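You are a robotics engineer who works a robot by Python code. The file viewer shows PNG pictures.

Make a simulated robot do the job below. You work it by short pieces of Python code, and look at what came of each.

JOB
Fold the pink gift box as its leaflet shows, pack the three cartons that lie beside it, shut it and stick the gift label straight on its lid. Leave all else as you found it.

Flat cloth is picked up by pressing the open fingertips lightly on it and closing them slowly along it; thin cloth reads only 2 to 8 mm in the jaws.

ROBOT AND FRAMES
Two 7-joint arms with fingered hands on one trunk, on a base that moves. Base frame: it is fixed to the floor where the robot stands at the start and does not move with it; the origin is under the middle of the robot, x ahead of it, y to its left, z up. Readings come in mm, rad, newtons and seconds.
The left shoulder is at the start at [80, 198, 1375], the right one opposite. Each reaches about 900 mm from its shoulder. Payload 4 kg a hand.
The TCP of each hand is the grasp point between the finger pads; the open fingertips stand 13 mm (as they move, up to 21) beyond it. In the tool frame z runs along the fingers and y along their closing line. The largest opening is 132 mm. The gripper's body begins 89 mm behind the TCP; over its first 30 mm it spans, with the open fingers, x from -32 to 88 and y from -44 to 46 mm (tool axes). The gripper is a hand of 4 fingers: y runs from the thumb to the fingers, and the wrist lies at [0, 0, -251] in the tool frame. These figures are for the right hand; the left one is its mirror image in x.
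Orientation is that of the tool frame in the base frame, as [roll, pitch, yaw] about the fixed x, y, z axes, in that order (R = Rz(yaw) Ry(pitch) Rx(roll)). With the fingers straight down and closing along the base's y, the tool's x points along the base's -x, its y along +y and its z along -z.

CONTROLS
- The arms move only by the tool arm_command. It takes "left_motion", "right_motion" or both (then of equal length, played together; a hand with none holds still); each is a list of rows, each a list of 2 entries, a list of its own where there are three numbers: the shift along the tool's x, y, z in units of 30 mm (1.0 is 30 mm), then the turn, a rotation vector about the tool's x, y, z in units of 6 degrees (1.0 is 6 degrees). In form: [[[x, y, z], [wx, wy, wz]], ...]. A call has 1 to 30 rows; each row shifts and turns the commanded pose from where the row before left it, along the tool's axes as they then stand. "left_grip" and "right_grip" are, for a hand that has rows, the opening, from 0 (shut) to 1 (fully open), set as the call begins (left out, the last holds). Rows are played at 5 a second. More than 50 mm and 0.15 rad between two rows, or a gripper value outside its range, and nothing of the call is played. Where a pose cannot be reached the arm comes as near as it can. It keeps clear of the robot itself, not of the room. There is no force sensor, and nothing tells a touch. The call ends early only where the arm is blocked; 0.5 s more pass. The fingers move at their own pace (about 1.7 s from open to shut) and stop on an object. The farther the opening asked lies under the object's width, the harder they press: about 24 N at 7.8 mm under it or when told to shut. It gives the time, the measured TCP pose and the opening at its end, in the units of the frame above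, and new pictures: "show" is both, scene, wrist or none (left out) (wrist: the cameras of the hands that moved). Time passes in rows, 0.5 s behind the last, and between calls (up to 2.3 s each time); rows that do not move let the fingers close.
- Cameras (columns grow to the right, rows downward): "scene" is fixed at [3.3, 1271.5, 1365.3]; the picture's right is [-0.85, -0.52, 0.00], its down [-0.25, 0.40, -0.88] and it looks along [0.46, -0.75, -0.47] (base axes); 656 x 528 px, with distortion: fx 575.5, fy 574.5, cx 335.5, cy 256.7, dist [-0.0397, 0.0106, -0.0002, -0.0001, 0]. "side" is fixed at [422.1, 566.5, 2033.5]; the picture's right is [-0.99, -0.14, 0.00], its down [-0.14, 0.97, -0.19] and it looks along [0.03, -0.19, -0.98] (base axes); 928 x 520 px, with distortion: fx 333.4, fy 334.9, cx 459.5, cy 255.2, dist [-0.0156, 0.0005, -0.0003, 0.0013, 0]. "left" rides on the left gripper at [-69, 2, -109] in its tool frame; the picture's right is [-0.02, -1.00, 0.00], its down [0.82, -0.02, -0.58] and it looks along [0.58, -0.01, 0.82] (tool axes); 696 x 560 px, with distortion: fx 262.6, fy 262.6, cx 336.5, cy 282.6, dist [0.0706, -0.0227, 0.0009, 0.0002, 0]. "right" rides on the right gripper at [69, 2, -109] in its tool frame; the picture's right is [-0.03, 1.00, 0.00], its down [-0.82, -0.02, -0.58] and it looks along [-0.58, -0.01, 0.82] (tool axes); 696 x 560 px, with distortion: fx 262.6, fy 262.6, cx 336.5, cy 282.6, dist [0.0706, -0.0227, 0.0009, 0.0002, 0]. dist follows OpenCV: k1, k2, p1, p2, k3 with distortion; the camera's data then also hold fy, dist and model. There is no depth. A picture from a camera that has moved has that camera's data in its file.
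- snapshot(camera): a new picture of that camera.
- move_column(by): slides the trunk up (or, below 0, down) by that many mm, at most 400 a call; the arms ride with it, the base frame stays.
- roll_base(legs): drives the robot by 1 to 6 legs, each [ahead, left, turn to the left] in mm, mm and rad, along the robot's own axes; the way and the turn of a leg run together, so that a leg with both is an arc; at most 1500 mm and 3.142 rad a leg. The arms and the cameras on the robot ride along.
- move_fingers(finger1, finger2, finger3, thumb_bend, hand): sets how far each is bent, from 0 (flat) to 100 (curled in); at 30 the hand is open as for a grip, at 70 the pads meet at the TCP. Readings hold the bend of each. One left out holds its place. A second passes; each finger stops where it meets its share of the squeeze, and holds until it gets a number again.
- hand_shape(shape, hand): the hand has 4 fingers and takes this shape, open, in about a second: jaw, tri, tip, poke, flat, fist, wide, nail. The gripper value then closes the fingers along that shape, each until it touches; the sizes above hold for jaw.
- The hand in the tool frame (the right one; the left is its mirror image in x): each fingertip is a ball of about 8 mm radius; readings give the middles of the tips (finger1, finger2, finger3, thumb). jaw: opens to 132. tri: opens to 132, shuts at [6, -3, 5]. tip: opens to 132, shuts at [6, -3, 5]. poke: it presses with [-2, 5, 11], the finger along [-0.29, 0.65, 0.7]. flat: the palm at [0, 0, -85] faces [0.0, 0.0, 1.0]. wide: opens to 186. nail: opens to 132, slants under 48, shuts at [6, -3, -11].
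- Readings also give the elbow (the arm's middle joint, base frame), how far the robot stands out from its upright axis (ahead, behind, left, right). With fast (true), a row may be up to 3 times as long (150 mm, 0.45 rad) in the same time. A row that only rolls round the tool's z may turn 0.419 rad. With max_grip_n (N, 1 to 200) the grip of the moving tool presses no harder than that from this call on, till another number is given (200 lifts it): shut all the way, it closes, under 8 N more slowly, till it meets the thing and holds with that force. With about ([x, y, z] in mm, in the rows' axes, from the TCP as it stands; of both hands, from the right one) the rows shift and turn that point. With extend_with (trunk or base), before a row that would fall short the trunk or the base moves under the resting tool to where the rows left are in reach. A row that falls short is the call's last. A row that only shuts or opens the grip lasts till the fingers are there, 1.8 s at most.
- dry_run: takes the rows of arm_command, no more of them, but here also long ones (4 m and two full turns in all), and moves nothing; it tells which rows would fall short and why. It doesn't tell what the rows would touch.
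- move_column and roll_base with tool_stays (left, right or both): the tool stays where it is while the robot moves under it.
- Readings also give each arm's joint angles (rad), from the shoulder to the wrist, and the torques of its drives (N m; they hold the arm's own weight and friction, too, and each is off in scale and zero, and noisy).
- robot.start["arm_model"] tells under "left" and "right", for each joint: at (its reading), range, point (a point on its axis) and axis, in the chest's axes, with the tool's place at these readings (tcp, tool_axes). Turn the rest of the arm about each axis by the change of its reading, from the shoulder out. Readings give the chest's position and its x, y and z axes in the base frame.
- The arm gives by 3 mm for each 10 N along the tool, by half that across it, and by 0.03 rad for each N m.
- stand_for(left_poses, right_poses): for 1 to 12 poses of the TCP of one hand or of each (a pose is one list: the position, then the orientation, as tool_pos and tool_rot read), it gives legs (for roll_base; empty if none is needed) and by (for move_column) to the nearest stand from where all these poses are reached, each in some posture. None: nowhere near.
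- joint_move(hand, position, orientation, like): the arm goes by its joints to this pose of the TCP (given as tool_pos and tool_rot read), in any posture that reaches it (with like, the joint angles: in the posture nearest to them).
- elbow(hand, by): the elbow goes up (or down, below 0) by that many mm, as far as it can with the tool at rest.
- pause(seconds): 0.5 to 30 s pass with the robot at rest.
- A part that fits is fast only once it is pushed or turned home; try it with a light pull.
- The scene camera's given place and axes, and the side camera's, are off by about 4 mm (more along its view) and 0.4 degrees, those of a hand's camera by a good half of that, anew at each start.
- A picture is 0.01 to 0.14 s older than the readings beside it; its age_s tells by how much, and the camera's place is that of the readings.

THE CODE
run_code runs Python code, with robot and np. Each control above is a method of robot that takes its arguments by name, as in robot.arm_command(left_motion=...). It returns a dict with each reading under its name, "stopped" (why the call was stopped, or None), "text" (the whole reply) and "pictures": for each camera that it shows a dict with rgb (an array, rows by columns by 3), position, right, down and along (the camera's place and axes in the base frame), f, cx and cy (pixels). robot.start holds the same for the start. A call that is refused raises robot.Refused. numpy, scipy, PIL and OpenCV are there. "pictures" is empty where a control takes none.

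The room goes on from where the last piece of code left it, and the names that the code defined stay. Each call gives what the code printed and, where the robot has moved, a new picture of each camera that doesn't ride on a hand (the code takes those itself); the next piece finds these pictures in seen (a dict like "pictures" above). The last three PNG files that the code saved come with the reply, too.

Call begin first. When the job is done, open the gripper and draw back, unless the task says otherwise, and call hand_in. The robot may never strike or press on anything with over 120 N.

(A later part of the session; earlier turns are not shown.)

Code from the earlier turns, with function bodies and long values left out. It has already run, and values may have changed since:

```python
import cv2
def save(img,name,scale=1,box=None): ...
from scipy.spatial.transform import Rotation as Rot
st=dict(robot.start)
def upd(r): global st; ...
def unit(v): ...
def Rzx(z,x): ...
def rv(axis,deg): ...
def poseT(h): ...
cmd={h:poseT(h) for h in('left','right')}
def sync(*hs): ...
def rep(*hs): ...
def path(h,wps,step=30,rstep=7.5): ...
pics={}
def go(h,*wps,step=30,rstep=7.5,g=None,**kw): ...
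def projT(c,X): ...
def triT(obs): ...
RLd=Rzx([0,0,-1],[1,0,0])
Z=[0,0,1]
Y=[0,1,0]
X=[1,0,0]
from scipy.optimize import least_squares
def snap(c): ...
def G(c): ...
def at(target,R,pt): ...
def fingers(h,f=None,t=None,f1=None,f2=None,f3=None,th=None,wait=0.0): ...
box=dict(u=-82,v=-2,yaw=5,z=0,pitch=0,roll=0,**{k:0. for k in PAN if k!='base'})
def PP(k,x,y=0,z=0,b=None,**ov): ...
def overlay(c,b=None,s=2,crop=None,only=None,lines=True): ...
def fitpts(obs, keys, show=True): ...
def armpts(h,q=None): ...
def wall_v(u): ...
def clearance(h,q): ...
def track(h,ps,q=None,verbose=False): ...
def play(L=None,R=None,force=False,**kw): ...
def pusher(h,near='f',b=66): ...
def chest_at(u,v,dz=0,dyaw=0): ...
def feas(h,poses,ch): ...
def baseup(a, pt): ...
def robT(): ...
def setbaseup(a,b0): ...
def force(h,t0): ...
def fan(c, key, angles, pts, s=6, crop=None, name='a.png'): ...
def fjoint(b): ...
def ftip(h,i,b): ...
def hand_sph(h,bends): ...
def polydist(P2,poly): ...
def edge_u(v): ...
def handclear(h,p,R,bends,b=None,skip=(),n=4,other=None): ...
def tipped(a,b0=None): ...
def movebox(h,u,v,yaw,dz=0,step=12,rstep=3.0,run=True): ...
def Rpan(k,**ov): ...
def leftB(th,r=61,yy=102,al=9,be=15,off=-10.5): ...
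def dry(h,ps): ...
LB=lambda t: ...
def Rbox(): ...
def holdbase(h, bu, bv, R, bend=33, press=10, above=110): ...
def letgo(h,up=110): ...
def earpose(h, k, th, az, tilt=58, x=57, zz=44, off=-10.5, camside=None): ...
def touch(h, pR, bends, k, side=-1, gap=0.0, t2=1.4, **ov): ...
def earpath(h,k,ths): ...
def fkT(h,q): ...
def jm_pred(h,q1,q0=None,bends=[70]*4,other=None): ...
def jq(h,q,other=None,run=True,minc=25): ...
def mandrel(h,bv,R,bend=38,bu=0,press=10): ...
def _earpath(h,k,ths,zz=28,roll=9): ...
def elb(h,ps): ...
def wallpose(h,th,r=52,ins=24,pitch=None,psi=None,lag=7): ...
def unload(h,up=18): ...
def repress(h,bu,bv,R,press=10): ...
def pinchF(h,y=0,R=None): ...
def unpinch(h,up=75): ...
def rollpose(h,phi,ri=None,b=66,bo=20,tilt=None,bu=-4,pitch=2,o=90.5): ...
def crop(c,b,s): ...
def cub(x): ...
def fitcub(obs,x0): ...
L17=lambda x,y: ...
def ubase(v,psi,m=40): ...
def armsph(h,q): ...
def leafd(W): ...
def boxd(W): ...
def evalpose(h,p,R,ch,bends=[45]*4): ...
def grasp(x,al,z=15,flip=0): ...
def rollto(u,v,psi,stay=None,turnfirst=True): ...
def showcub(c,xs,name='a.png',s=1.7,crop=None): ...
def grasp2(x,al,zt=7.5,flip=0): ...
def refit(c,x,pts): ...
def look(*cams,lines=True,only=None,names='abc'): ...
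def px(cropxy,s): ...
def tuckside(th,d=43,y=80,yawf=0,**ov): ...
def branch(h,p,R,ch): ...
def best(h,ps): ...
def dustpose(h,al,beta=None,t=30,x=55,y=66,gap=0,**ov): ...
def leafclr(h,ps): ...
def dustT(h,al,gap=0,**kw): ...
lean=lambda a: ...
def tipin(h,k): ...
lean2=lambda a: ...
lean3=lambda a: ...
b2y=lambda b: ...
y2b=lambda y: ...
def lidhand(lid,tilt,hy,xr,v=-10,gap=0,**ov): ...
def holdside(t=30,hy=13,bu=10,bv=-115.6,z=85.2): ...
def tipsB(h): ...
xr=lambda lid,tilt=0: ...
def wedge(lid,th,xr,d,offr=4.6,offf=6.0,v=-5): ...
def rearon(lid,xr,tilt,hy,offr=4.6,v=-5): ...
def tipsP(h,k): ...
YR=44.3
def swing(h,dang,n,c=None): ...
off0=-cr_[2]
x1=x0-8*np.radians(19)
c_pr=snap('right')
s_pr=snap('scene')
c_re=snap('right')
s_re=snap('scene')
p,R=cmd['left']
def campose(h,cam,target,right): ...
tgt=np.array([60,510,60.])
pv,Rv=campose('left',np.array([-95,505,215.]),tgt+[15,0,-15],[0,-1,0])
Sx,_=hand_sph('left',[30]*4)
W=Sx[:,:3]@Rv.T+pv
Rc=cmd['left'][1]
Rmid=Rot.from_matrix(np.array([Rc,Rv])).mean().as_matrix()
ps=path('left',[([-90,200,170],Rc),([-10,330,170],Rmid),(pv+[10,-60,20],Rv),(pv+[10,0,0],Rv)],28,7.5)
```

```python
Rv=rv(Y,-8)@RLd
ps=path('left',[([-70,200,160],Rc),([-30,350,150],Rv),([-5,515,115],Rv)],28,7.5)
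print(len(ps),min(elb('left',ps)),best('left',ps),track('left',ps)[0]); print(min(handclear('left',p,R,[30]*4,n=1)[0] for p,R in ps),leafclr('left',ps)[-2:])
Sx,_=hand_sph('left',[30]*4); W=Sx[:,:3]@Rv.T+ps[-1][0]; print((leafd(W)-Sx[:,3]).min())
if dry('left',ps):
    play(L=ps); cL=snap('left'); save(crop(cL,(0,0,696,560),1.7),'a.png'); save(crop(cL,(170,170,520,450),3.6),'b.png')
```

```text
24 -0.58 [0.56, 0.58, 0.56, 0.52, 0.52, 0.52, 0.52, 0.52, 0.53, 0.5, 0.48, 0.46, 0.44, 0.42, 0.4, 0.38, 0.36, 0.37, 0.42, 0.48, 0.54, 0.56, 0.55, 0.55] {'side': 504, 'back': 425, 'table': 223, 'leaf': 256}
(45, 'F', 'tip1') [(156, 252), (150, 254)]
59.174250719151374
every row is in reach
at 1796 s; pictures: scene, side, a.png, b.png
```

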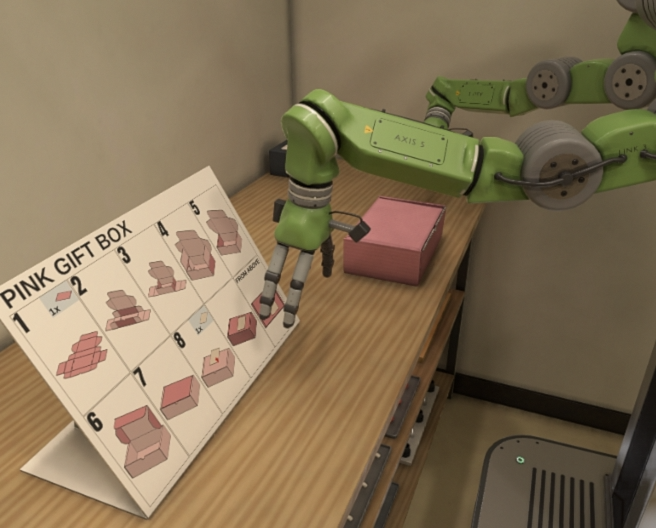

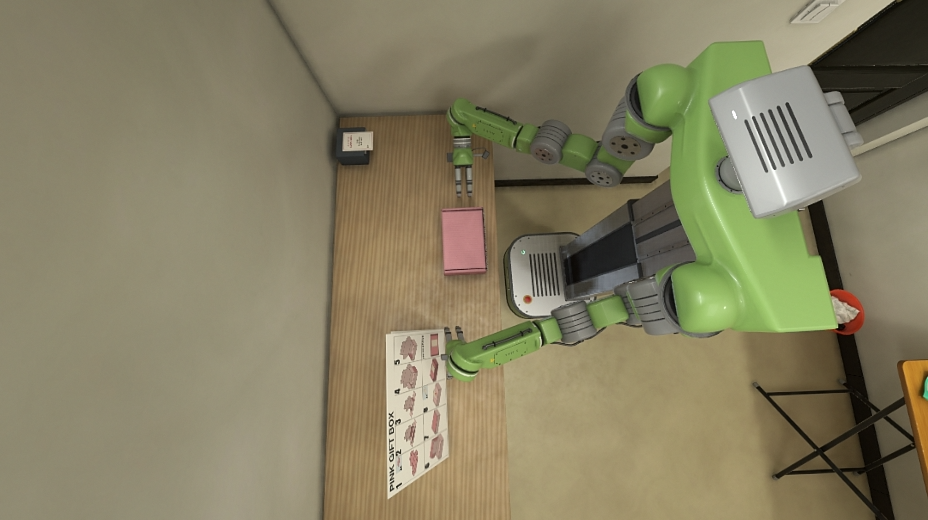

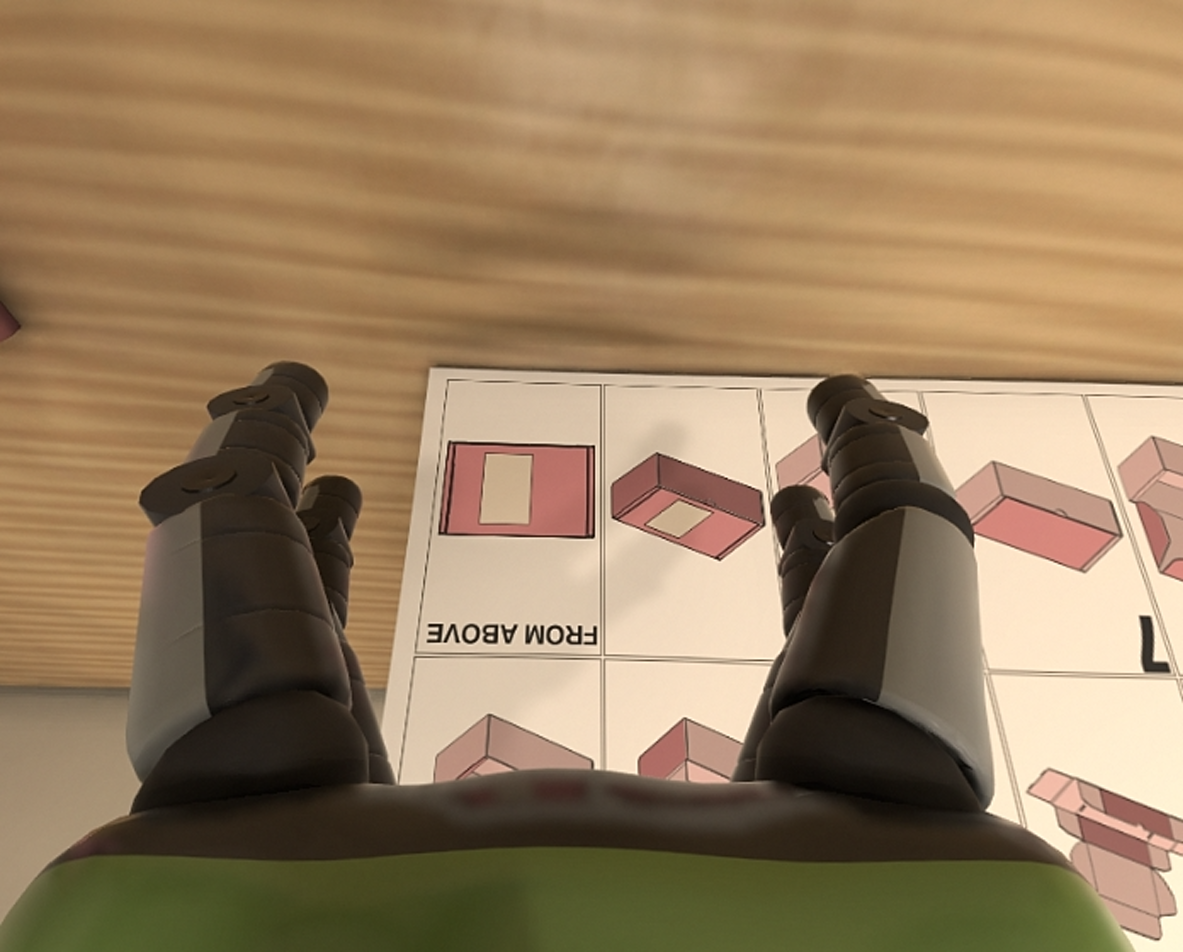

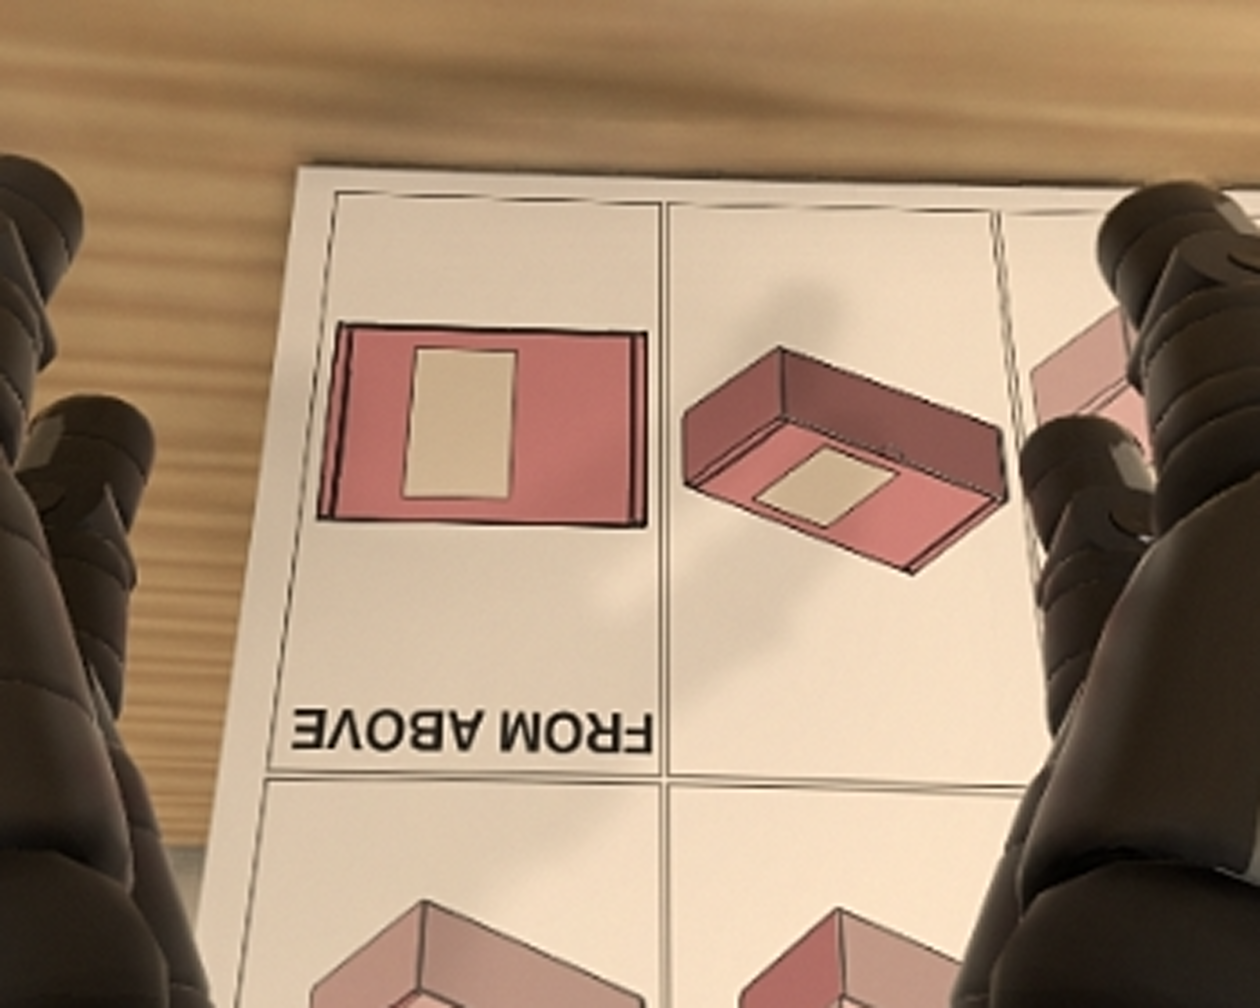

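```python
a3=px((170,170),3.6)
K=np.array([[262.6,0,336.5],[0,262.6,282.6],[0,0,1]]); D=np.array([0.0706,-0.0227,0.0009,0.0002,0])
und=lambda P: cv2.undistortPoints(np.array([a3(*p) for p in P],np.float64).reshape(-1,1,2),K,D).reshape(-1,2)
src=und([(340,323.5),(648,333),(647,527),(317,518.5)]); dst=np.array([[-75.6,-117.5],[-75.6,117.5],[75.6,117.5],[75.6,-117.5]])
H,_=cv2.findHomography(src,dst); lab=cv2.perspectiveTransform(und([(415,348),(518,351),(511,499),(402,496)]).reshape(-1,1,2),H).reshape(-1,2)
print(lab.round(1),lab.mean(0).round(1))
im=crop(cL,(255,255,460,335),7); save(im[::-1,::-1].copy(),'a.png')
sd=snap('side'); sc=snap('scene'); save(crop(sd,(325,115,395,180),12),'b.png'); save(crop(sc,(255,125,345,190),10),'c.png')
```

```text
[[-57.4 -59.3]
 [-57.5  18.6]
 [ 57.9  19.1]
 [ 57.7 -59.2]] [  0.2 -20.2]
at 1796 s; pictures: a.png, b.png, c.png
```

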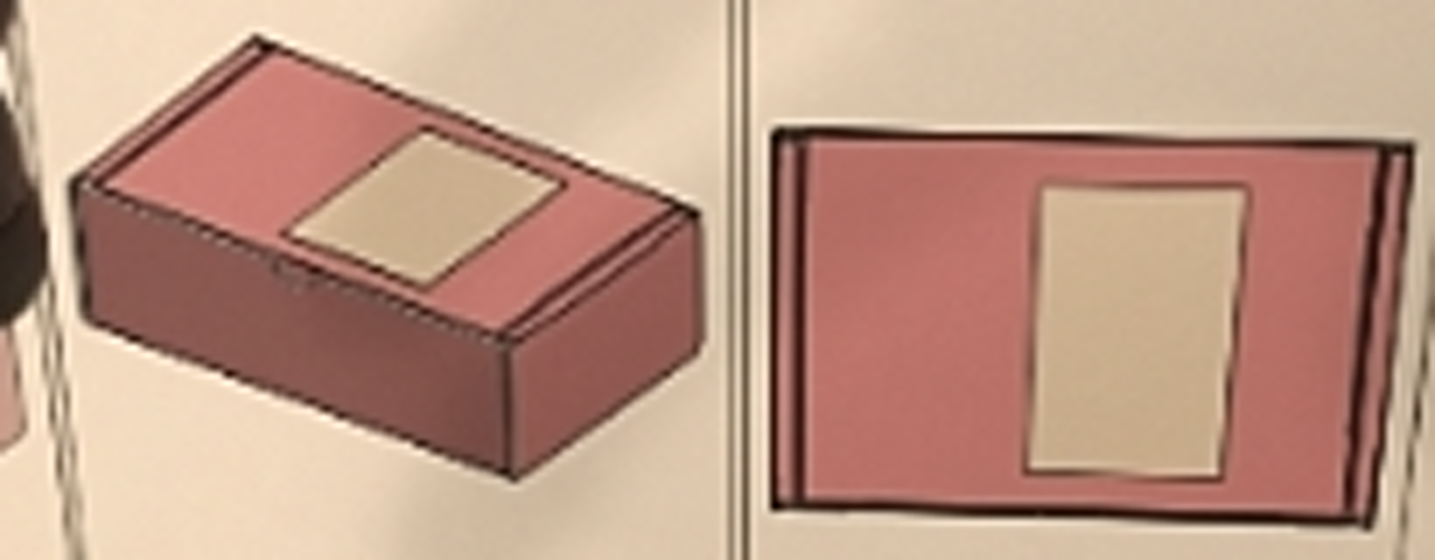

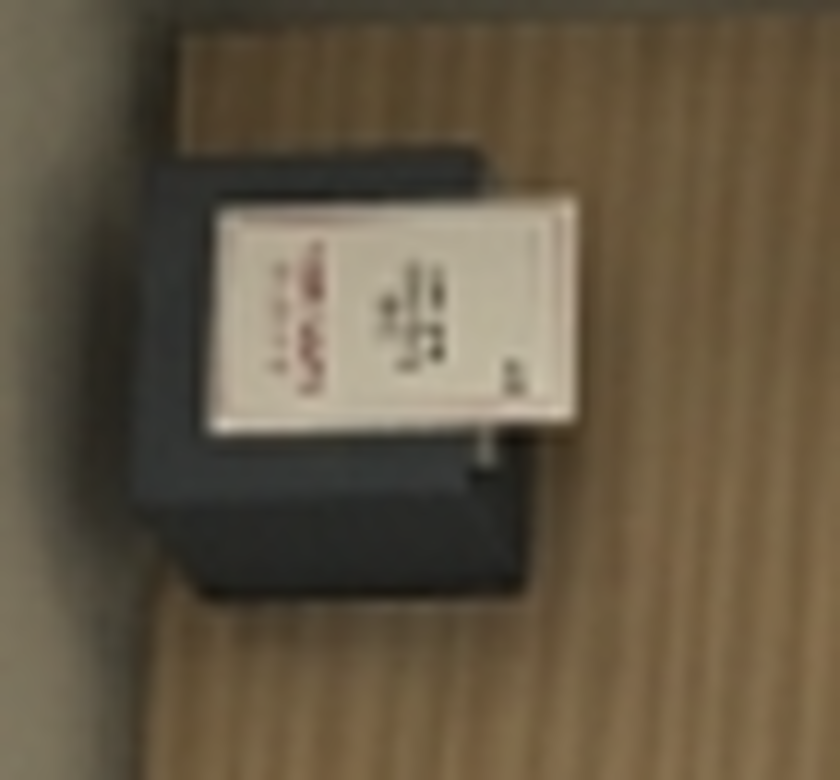

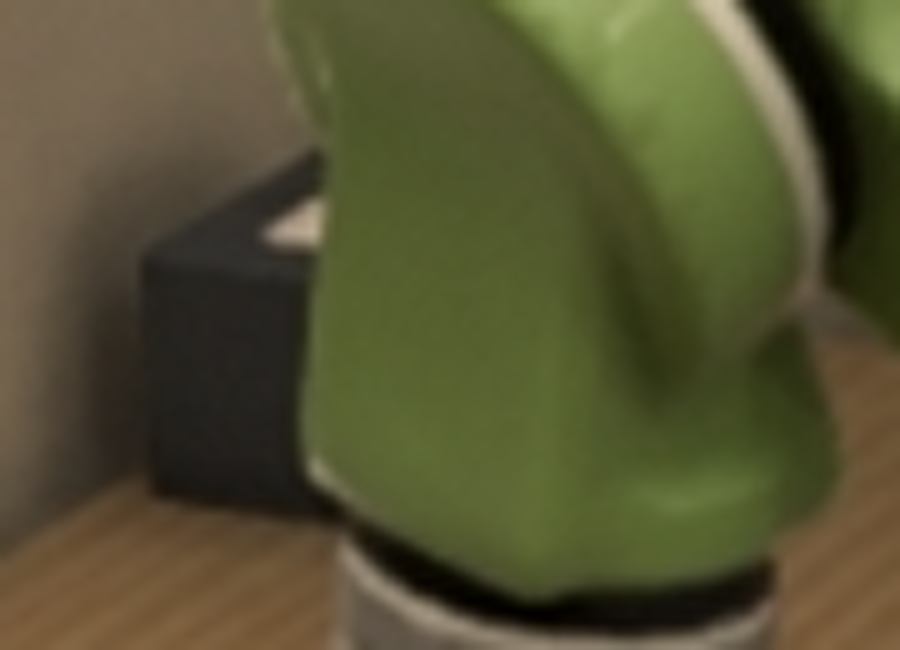

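```python
def labR(pitch,yaw=0,cam=1):
    t=np.radians(pitch); return rv(Z,yaw)@Rzx([np.cos(t),0,-np.sin(t)],[0,cam,0])
print(st['right_joint angles'],robT())
for (bu,bv,psi,dz) in [(-520,60,0,-100),(-520,60,0,-200),(-520,0,0,-150),(-530,130,0,-200)]:
    ch=chest_at(bu,bv,dz,psi)
    for pitch in (10,20):
        print((bu,bv,psi,dz),pitch,branch('right',np.array([268,-267,75.]),labR(pitch),ch),evalpose('right',np.array([268,-267,75.]),labR(pitch),ch))
print('place')
RLp=rv(Z,-40)@rv(Y,-25)@RLd
for (bu,bv,psi,dz) in [(-650,250,0,-100),(-700,250,0,-150),(-650,300,-20,-100),(-650,200,-20,-100),(-600,350,-20,-100)]:
    ch=chest_at(bu,bv,dz,psi)
    print((bu,bv,psi,dz),branch('right',np.array([-101,112,112.]),labR(22),ch),'\n     L',branch('left',np.array([-10,112,90.]),RLp,ch))
```

```text
[0.557, -0.087, 1.25, 0.276, 1.915, -2.543, -0.984] (array([-541. ,  200.2]), np.float64(-0.0), -36.40000000000009)
(-520, 60, 0, -100) 10 [(0.7, [0.27, 0.35, 0.25, 0.84, 1.49, -0.32, -1.37]), (0.7, [0.27, 0.35, 0.25, 0.84, -1.81, 0.32, 1.61])] (0.7, 618, 185, 596)
(-520, 60, 0, -100) 20 [(0.72, [0.27, 0.36, 0.26, 0.95, 0.76, -0.5, -0.56]), (0.46, [0.27, 0.22, 0.73, 0.49, -2.38, 0.39, 2.12])] (0.72, 618, 188, 581)
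(-520, 60, 0, -200) 10 [(0.85, [0.27, 0.15, 0.66, 0.88, 0.86, -0.47, -0.63]), (0.45, [0.27, 0.06, 1.02, 0.49, -2.23, 0.37, 2.02])] (0.85, 618, 169, 543)
(-520, 60, 0, -200) 20 [(0.98, [0.27, 0.24, 0.57, 1.02, 0.62, -0.77, -0.23]), (0.2, [0.27, 0.08, 1.24, 0.24, -2.63, 0.5, 2.33])] (0.98, 618, 166, 534)
(-520, 0, 0, -150) 10 [(0.78, [0.15, 0.13, 0.62, 0.82, 0.78, -0.26, -0.67]), (0.39, [0.15, 0.05, 0.97, 0.42, -1.88, 0.18, 1.77])] (0.78, 618, 205, 557)
(-520, 0, 0, -150) 20 [(0.91, [0.15, 0.18, 0.58, 0.94, 0.44, -0.57, -0.16]), (0.14, [0.15, 0.06, 1.21, 0.17, -2.65, 0.3, 2.46])] (0.91, 618, 205, 545)
(-530, 130, 0, -200) 10 [(0.78, [0.4, 0.4, 0.33, 0.96, 1.08, -0.58, -0.79]), (0.5, [0.4, 0.4, 0.33, 0.96, -2.36, 0.58, 2.05])] (0.78, 590, 135, 572)
(-530, 130, 0, -200) 20 [(0.62, [0.39, 0.31, 0.73, 0.65, 0.86, -0.71, -0.54]), (0.24, [0.39, 0.28, 1.01, 0.27, -2.48, 0.6, 2.1])] (0.62, 597, 143, 564)
place
(-650, 250, 0, -100) [(0.56, [-0.25, -0.59, 0.58, 1.84, -0.16, -0.79, 0.59]), (0.16, [-0.25, -0.86, 1.04, 1.52, 2.54, 0.65, -2.84])] 
     L [(0.72, [-0.51, 0.5, 0.58, 0.75, 0.59, -1.67, -1.25]), (0.15, [-0.51, 0.5, 0.58, 0.75, 2.72, 1.67, 0.88])]
(-700, 250, 0, -150) [(0.63, [-0.2, -0.52, 0.8, 1.68, -0.02, -0.93, 0.51]), (0.1, [-0.2, -0.95, 1.53, 1.11, 2.61, 0.63, -2.91])] 
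     L [(0.6, [-0.47, 0.79, 0.4, 0.63, 0.61, -1.68, -1.29]), (0.13, [-0.47, 0.79, 0.4, 0.63, 2.73, 1.68, 0.84])]
(-650, 300, -20, -100) [(0.73, [-0.43, -0.42, 0.66, 1.59, 0.07, -0.75, 0.32])] 
     L [(1.02, [-0.24, 0.31, 0.6, 1.05, 0.63, -1.84, -1.09]), (0.26, [-0.24, 0.31, 0.6, 1.05, 2.61, 1.84, 0.89])]
(-650, 200, -20, -100) [(0.82, [-0.73, -0.34, 0.64, 1.52, -0.31, -0.86, 0.79]), (0.35, [-0.73, -0.57, 1.1, 1.16, 2.33, 0.73, -2.65])] 
     L [(0.81, [-0.06, 0.23, 0.44, 1.42, 0.81, -2.05, -1.14]), (0.29, [-0.06, 0.23, 0.44, 1.42, 2.58, 2.05, 0.63])]
(-600, 350, -20, -100) [(0.59, [-0.25, -0.56, 0.62, 1.77, 0.35, -0.75, 0.04])] 
     L [(0.98, [-0.38, 0.24, 0.68, 1.03, 0.57, -1.84, -0.96]), (0.32, [-0.38, 0.24, 0.68, 1.03, 2.55, 1.84, 1.02])]
at 1796 s; pictures: none, as the robot has not moved
```

```python
Rpk=rv(Y,-32)@RLd
psL=path('left',[([-20,400,160],Rpk),([10,350,165],Rpk)],28,7)
print(elb('left',psL),best('left',psL),min(handclear('left',p,R,[40]*4,n=1)[0] for p,R in psL))
psR=path('right',[([20,-50,160],labR(35,50)),([120,-110,165],labR(30,0))],25,7)
print(elb('right',psR),best('right',psR),track('right',psR),min(handclear('right',p,R,[60]*4,n=1)[0] for p,R in psR))
dry('left',psL); dry('right',psR)
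```

```text
[np.float64(-0.38), np.float64(-0.54), np.float64(-0.69), np.float64(-0.82), np.float64(-0.92), np.float64(-0.88), np.float64(-0.83), np.float64(-0.77)] [0.59, 0.66, 0.69, 0.77, 0.73, 0.76, 0.8, 0.83] (78, 'oL', 'tip0')
[np.float64(-0.13), np.float64(-0.19), np.float64(-0.25), np.float64(-0.31), np.float64(-0.37), np.float64(-0.44), np.float64(-0.48), np.float64(-0.53), np.float64(-0.57), np.float64(-0.59), np.float64(-0.61), np.float64(-0.61), np.float64(-0.6), np.float64(-0.57)] [0.35, 0.44, 0.59, 0.66, 0.73, 0.89, 0.88, 0.87, 0.87, 0.88, 0.88, 0.89, 0.9, 0.93] ({'side': 123, 'back': 421, 'table': 184, 'leaf': 565}, array([ 0.3 , -0.53,  1.43,  0.72,  0.64, -0.74, -0.33])) (50, 'oR', 'tip3')
every row is in reach
every row is in reach
at 1796 s; pictures: scene, side
```

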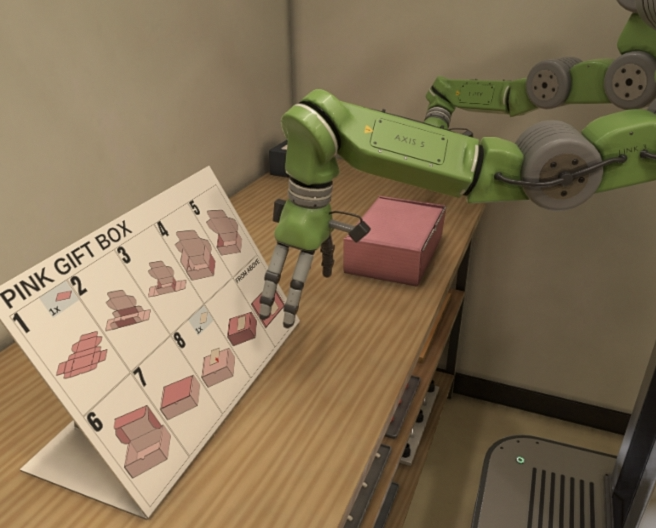

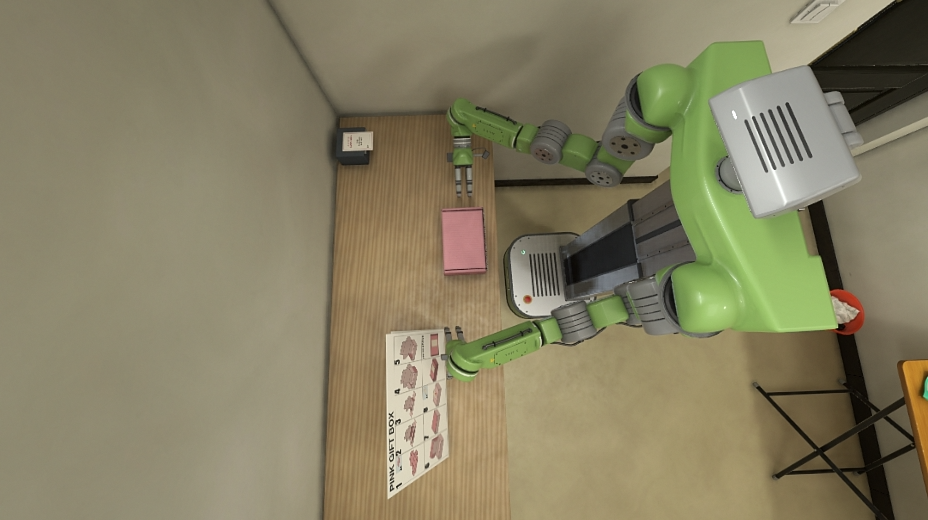

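```python
psL=path('left',[([0,400,160],rv(Y,-14)@RLd),([110,335,175],Rpk)],28,7)
Sx,_=hand_sph('left',[40]*4)
print(elb('left',psL),min((leafd(Sx[:,:3]@R.T+p)-Sx[:,3]).min() for p,R in psL))
play(L=psL,lg=0.5); play(R=psR,rg=0.3); rep()
rollto(-530,110,0,stay='left'); rep()
r=upd(robot.move_column(by=-150,tool_stays='both')); sync(); rep(); print(robT())
look('right',lines=False)
```

```text
[np.float64(-0.27), np.float64(-0.34), np.float64(-0.39), np.float64(-0.44), np.float64(-0.48), np.float64(-0.44), np.float64(-0.39), np.float64(-0.33), np.float64(-0.28), np.float64(-0.21)] 30.840977528623277
left p [112.  331.6 174.1] err [ 2.  -3.4 -0.9] [-0.  -0.1  0.3] q [-0.15 -0.15  1.21  0.86  0.4  -1.62 -0.94] w 65.4 [50.0, 50.0, 50.0, 50.0]
right p [ 120.6 -109.3  166.1] err [0.6 0.7 1.1] [-0.1  0.1  0.1] q [ 0.3  -0.51  1.35  0.81  0.63 -0.78 -0.3 ] w 38.8 [58.0, 58.0, 58.0, 58.0]
None (array([-525.8,  107.8]), np.float64(0.1), -36.200000000000045)
left p [110.5 333.  175.5] err [0. 0. 0.] [0. 0. 0.] q [ 0.06 -0.23  1.24  0.92  0.52 -1.64 -1.13] w 65.4 [50.0, 50.0, 50.0, 50.0]
right p [ 131.2 -198.4  164.7] err [0. 0. 0.] [0. 0. 0.] q [ 0.3  -0.51  1.35  0.81  0.63 -0.78 -0.29] w 38.8 [58.0, 58.0, 58.0, 58.0]
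left p [112.1 333.1 176.3] err [0. 0. 0.] [0. 0. 0.] q [ 0.06 -0.18  1.28  0.96  0.59 -1.8  -1.06] w 65.4 [50.0, 50.0, 50.0, 50.0]
right p [ 132.6 -198.   166.4] err [0. 0. 0.] [0. 0. 0.] q [ 0.3  -0.52  1.41  0.9   0.61 -0.92 -0.18] w 38.8 [58.0, 58.0, 58.0, 58.0]
(array([-525.8,  107.8]), np.float64(0.1), -81.79999999999995)
at 1807 s; pictures: scene, side, a.png
```

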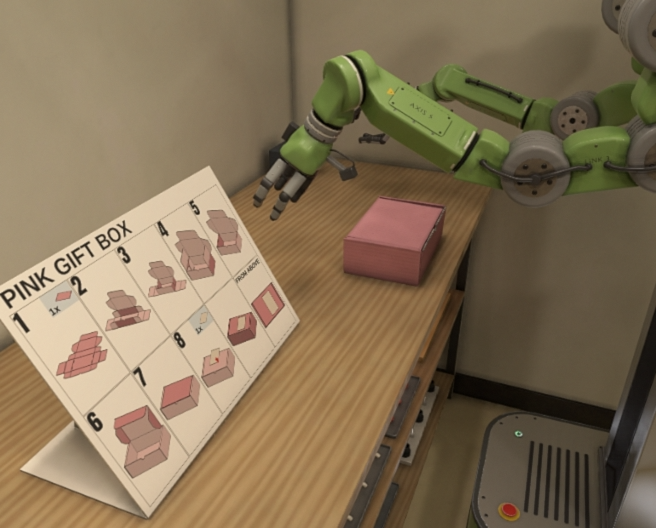

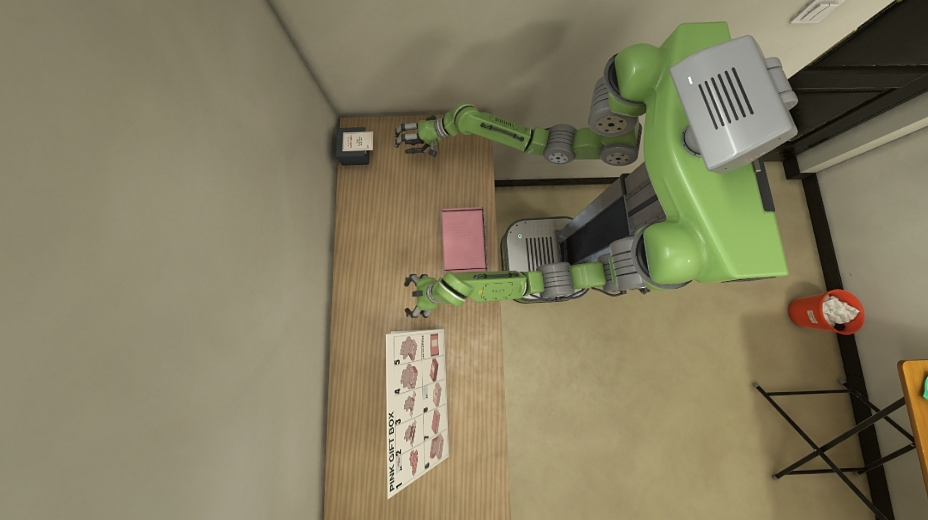

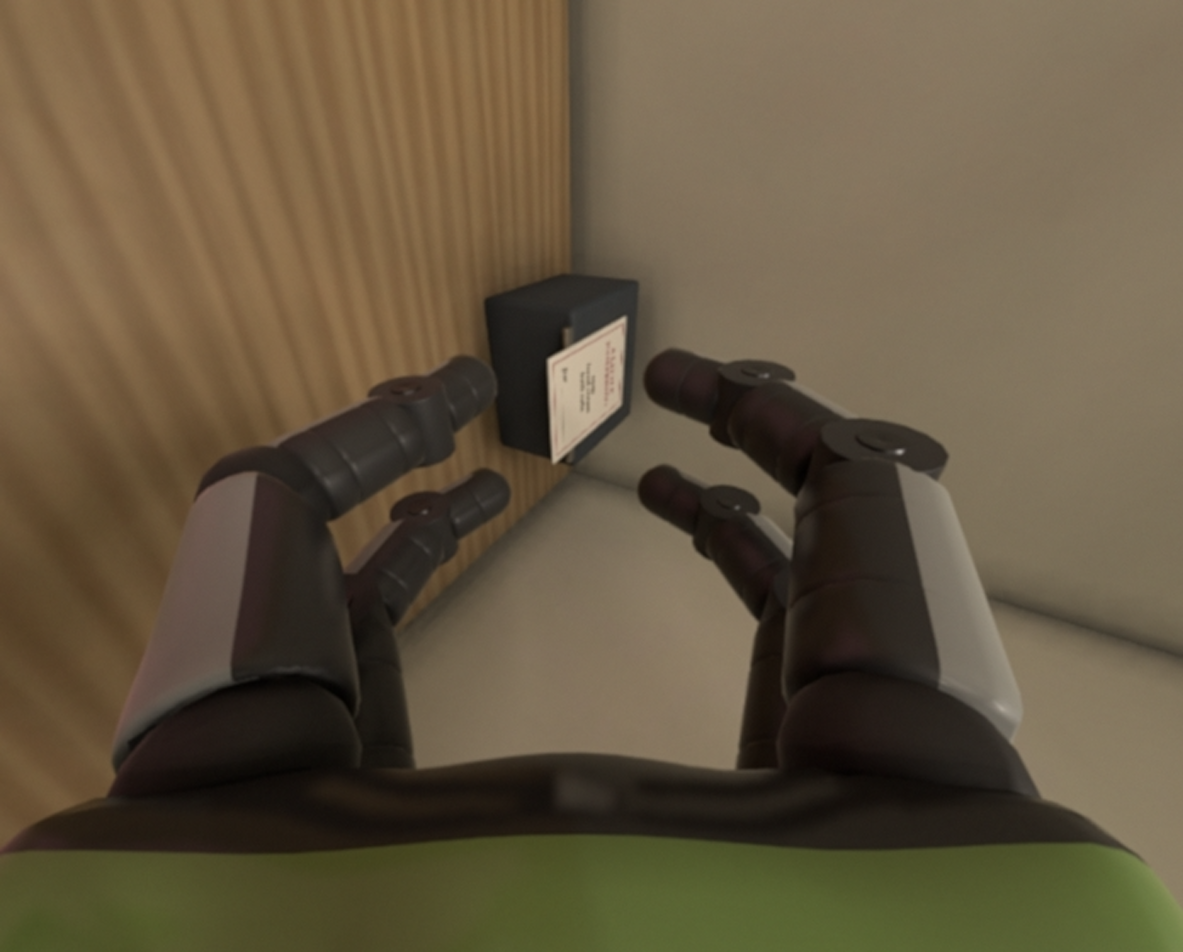

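```python
cA=pics['right']
ps=path('right',[([225,-255,140],labR(28))],20,6); print(best('right',ps),track('right',ps)[0]); play(R=ps); cB=snap('right')
ps=path('right',[([222,-262,92],labR(12))],12,4); print(best('right',ps),track('right',ps)[0]); play(R=ps); cC=snap('right'); rep('right')
save(crop(cA,(260,140,410,300),6),'a.png'); save(crop(cB,(200,110,440,380),4),'b.png'); save(crop(cC,(200,110,440,380),4),'c.png')
```

```text
[0.93, 1.03, 0.82, 0.99, 0.92, 0.89] {'side': 109, 'back': 316, 'table': 179, 'leaf': 638}
[0.96, 0.85, 0.84, 0.86, 0.69] {'side': 101, 'back': 321, 'table': 85, 'leaf': 629}
right p [ 221.9 -261.7   90.5] err [-0.1  0.3 -1.5] [ 0.  -0.2  0. ] q [ 0.4   0.15  0.48  0.85  1.39 -0.47 -1.21] w 39.3 [58.0, 58.0, 58.0, 58.0]
at 1810 s; pictures: scene, side, a.png, b.png, c.png
```

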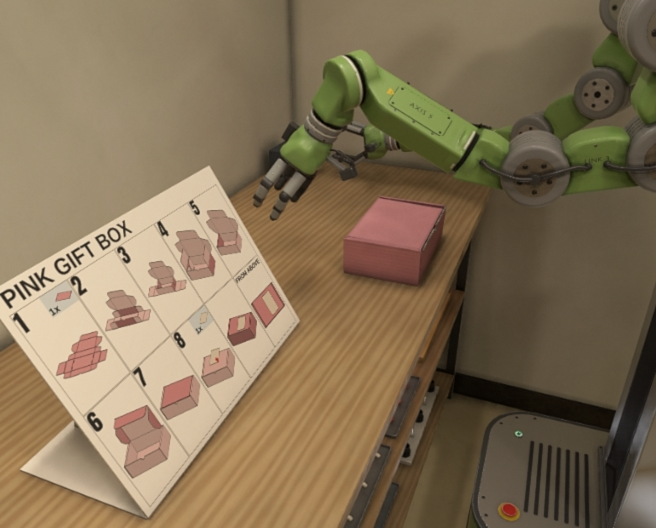

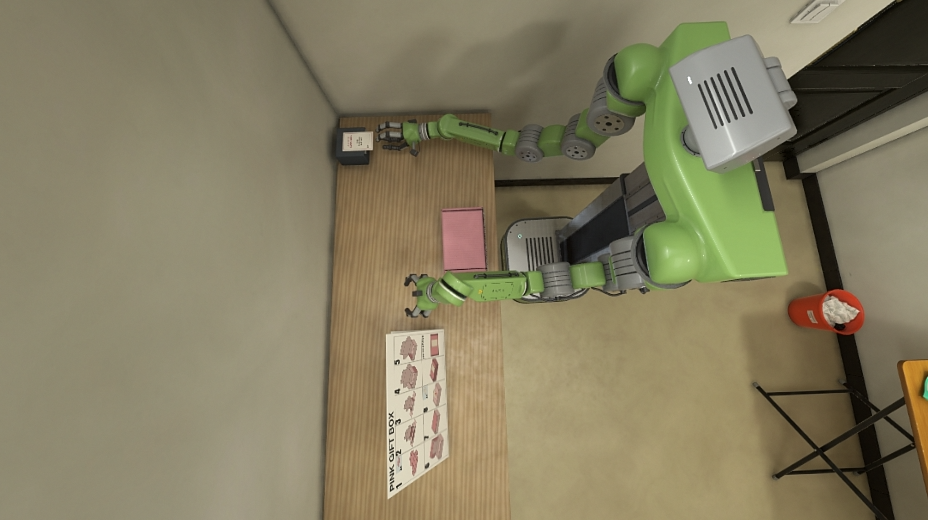

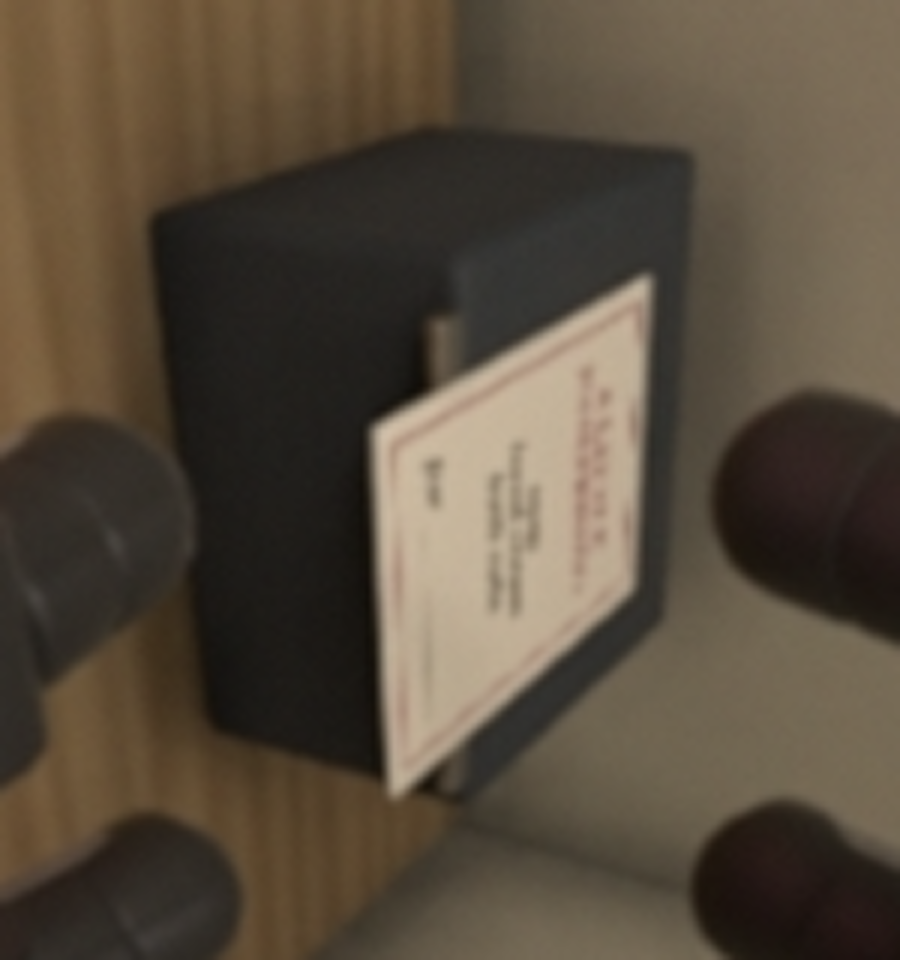

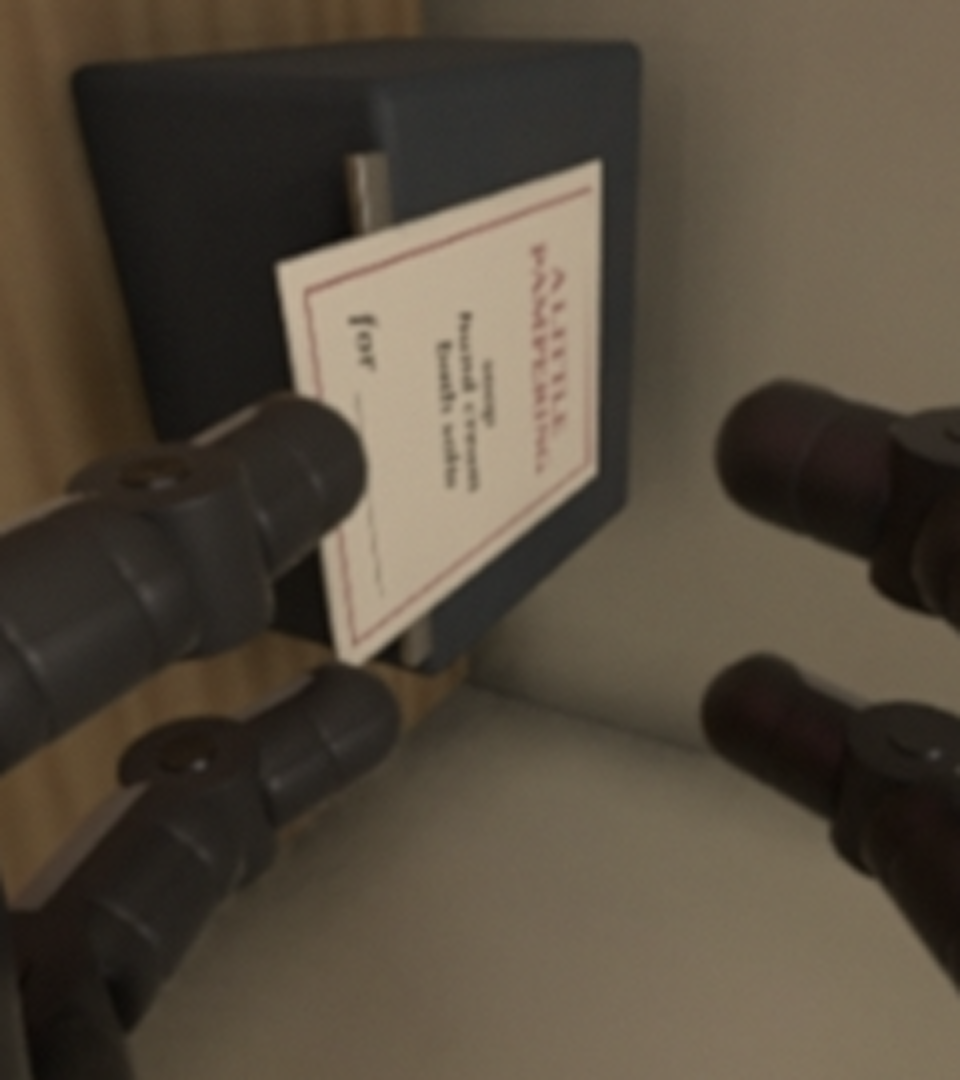

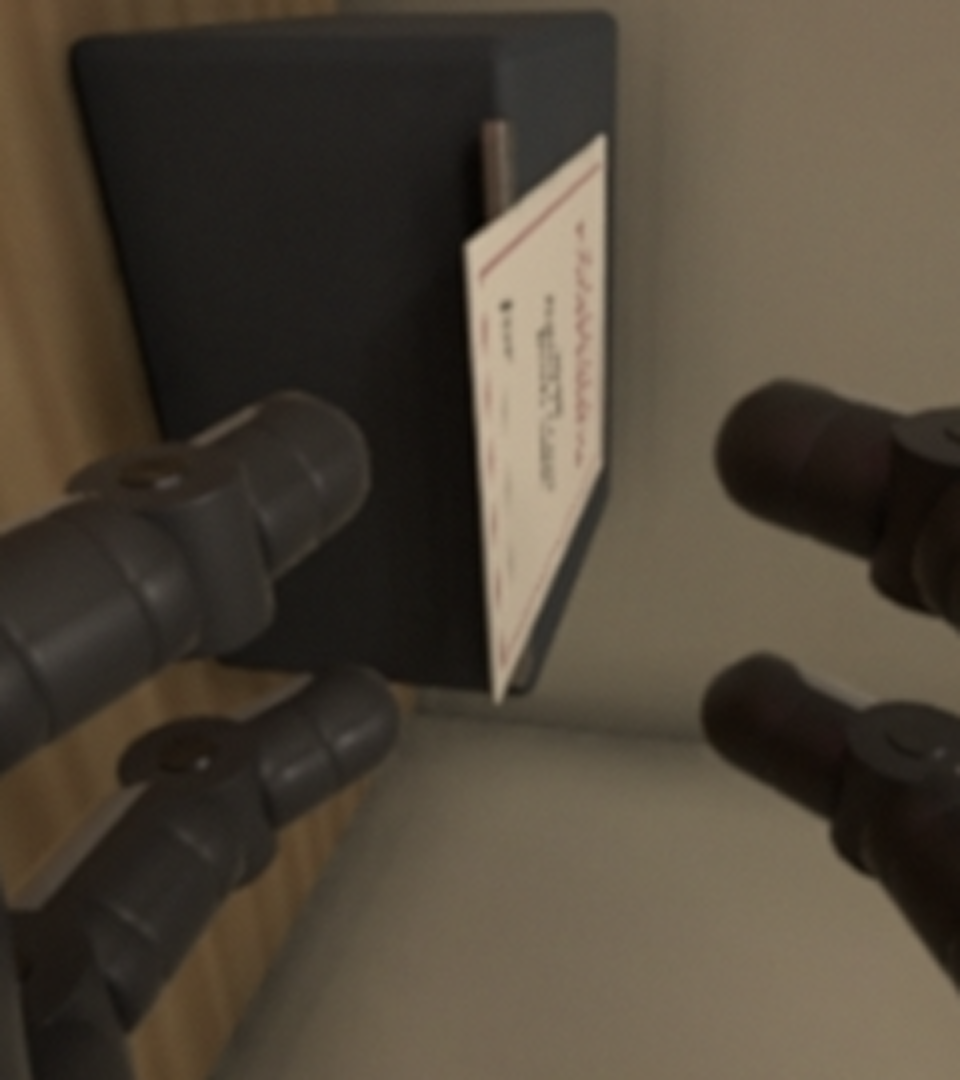

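```python
pa=px((260,140),6); pb=px((200,110),4); pd=px((325,115),12)
pts={'NL':[(370,427),(276,264),(464,244),(577,424)],'NR':[(391,800),(345,667),(497,708),(578,197)],'FL':[(654,273),(602,159),(605,132),(209,436)],'FR':[(637,590),(598,473),(605,466),(218,205)]}
LAB={}
for k,v in pts.items():
    a=triT([(cA,pa(*v[0])),(cB,pb(*v[1])),(cC,pb(*v[2]))]); b=triT([(cA,pa(*v[0])),(cB,pb(*v[1])),(cC,pb(*v[2])),(sd,pd(*v[3]))]); LAB[k]=b[0]
    print(k,a,b)
print('peel bar L',triT([(cA,pa(428,317)),(cB,pb(350,153)),(cC,pb(484,121))]))
def fitlab(obs,x0,W=77.,Ln=115.):
    # obs: (cam, corner, uv); pose: centre of near edge, yaw, pitch(down), roll
    C={'NL':(0,W/2),'NR':(0,-W/2),'FL':(Ln,W/2),'FR':(Ln,-W/2)}
    def cor(x,k): return x[:3]+rv(Z,x[3])@rv(Y,x[4])@rv(X,x[5])@np.array([*C[k],0])
    r=least_squares(lambda x: np.ravel([projT(c,cor(x,k))[0]-np.array(uv) for c,k,uv in obs]),x0)
    return r.x,r.fun,{k:cor(r.x,k) for k in C}
obs=[(c,k,f(*v[i])) for k,v in pts.items() for i,(c,f) in enumerate([(cA,pa),(cB,pb),(cC,pb),(sd,pd)])]
x,res,cs=fitlab(obs,[262,-267,74,0,0,0]); print(x.round(1),np.abs(res).max().round(1))
```

```text
NL (array([ 262.42, -228.41,   74.  ]), array([0.8, 0.7, 0.3])) (array([ 261.15, -228.12,   74.74]), array([0.9, 0.8, 0.2, 0.4]))
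NR (array([ 260.97, -304.63,   74.86]), array([0.6, 1.1, 1. ])) (array([ 260.82, -305.  ,   75.02]), array([0.8, 1.5, 0.6, 1.3]))
FL (array([ 378.14, -230.67,   75.01]), array([0.4, 0.7, 0.3])) (array([ 376.66, -230.45,   75.55]), array([0.6, 0.7, 0.3, 0.2]))
FR (array([ 374.16, -306.9 ,   76.34]), array([0.8, 0.4, 0.5])) (array([ 374.85, -307.75,   76.31]), array([1.3, 0.4, 0.1, 1.6]))
peel bar L (array([ 288.42, -217.02,   70.8 ]), array([0.9, 0.7, 0.4]))
[ 262.1 -267.    74.4   -1.1   -0.5   -0.5] 1.9
at 1810 s; pictures: none, as the robot has not moved
```

```python
Rg=labR(6,-1.2); e0=np.array([261.8,-266.8,74.4]); du=rv(Z,-1.2)@X
pg,_=at(e0+du*11,Rg,[0,0,5])
ps=path('right',[(pg-du*28+[0,0,1.3],Rg)],10,3); print(best('right',ps),track('right',ps)[0]); play(R=ps,rg=0.2)
go('right',(pg+[0,0,1.3],Rg),step=6); rep('right')
c=snap('right'); save(crop(c,(200,110,440,380),4),'a.png'); save(crop(snap('side'),(325,105,425,180),9),'b.png')
p,R=poseT('right'); print((np.array(st['right_fingertips'])@R.T+p).round(1))
```

```text
[0.82, 0.59, 0.66] {'side': 101, 'back': 321, 'table': 43, 'leaf': 626}
right p [ 267.7 -267.    76.4] err [-0.1 -0.1  0.2] [-0.1  0.2  0.2] q [ 0.36  0.58 -0.05  0.76  2.11 -0.44 -1.95] w 25.9 [62.0, 62.0, 62.0, 62.0]
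[[ 275.3 -249.6   96. ]
 [ 274.  -285.6   96.5]
 [ 270.  -285.1   55.1]
 [ 270.6 -248.4   55.1]]
at 1814 s; pictures: scene, side, a.png, b.png
```

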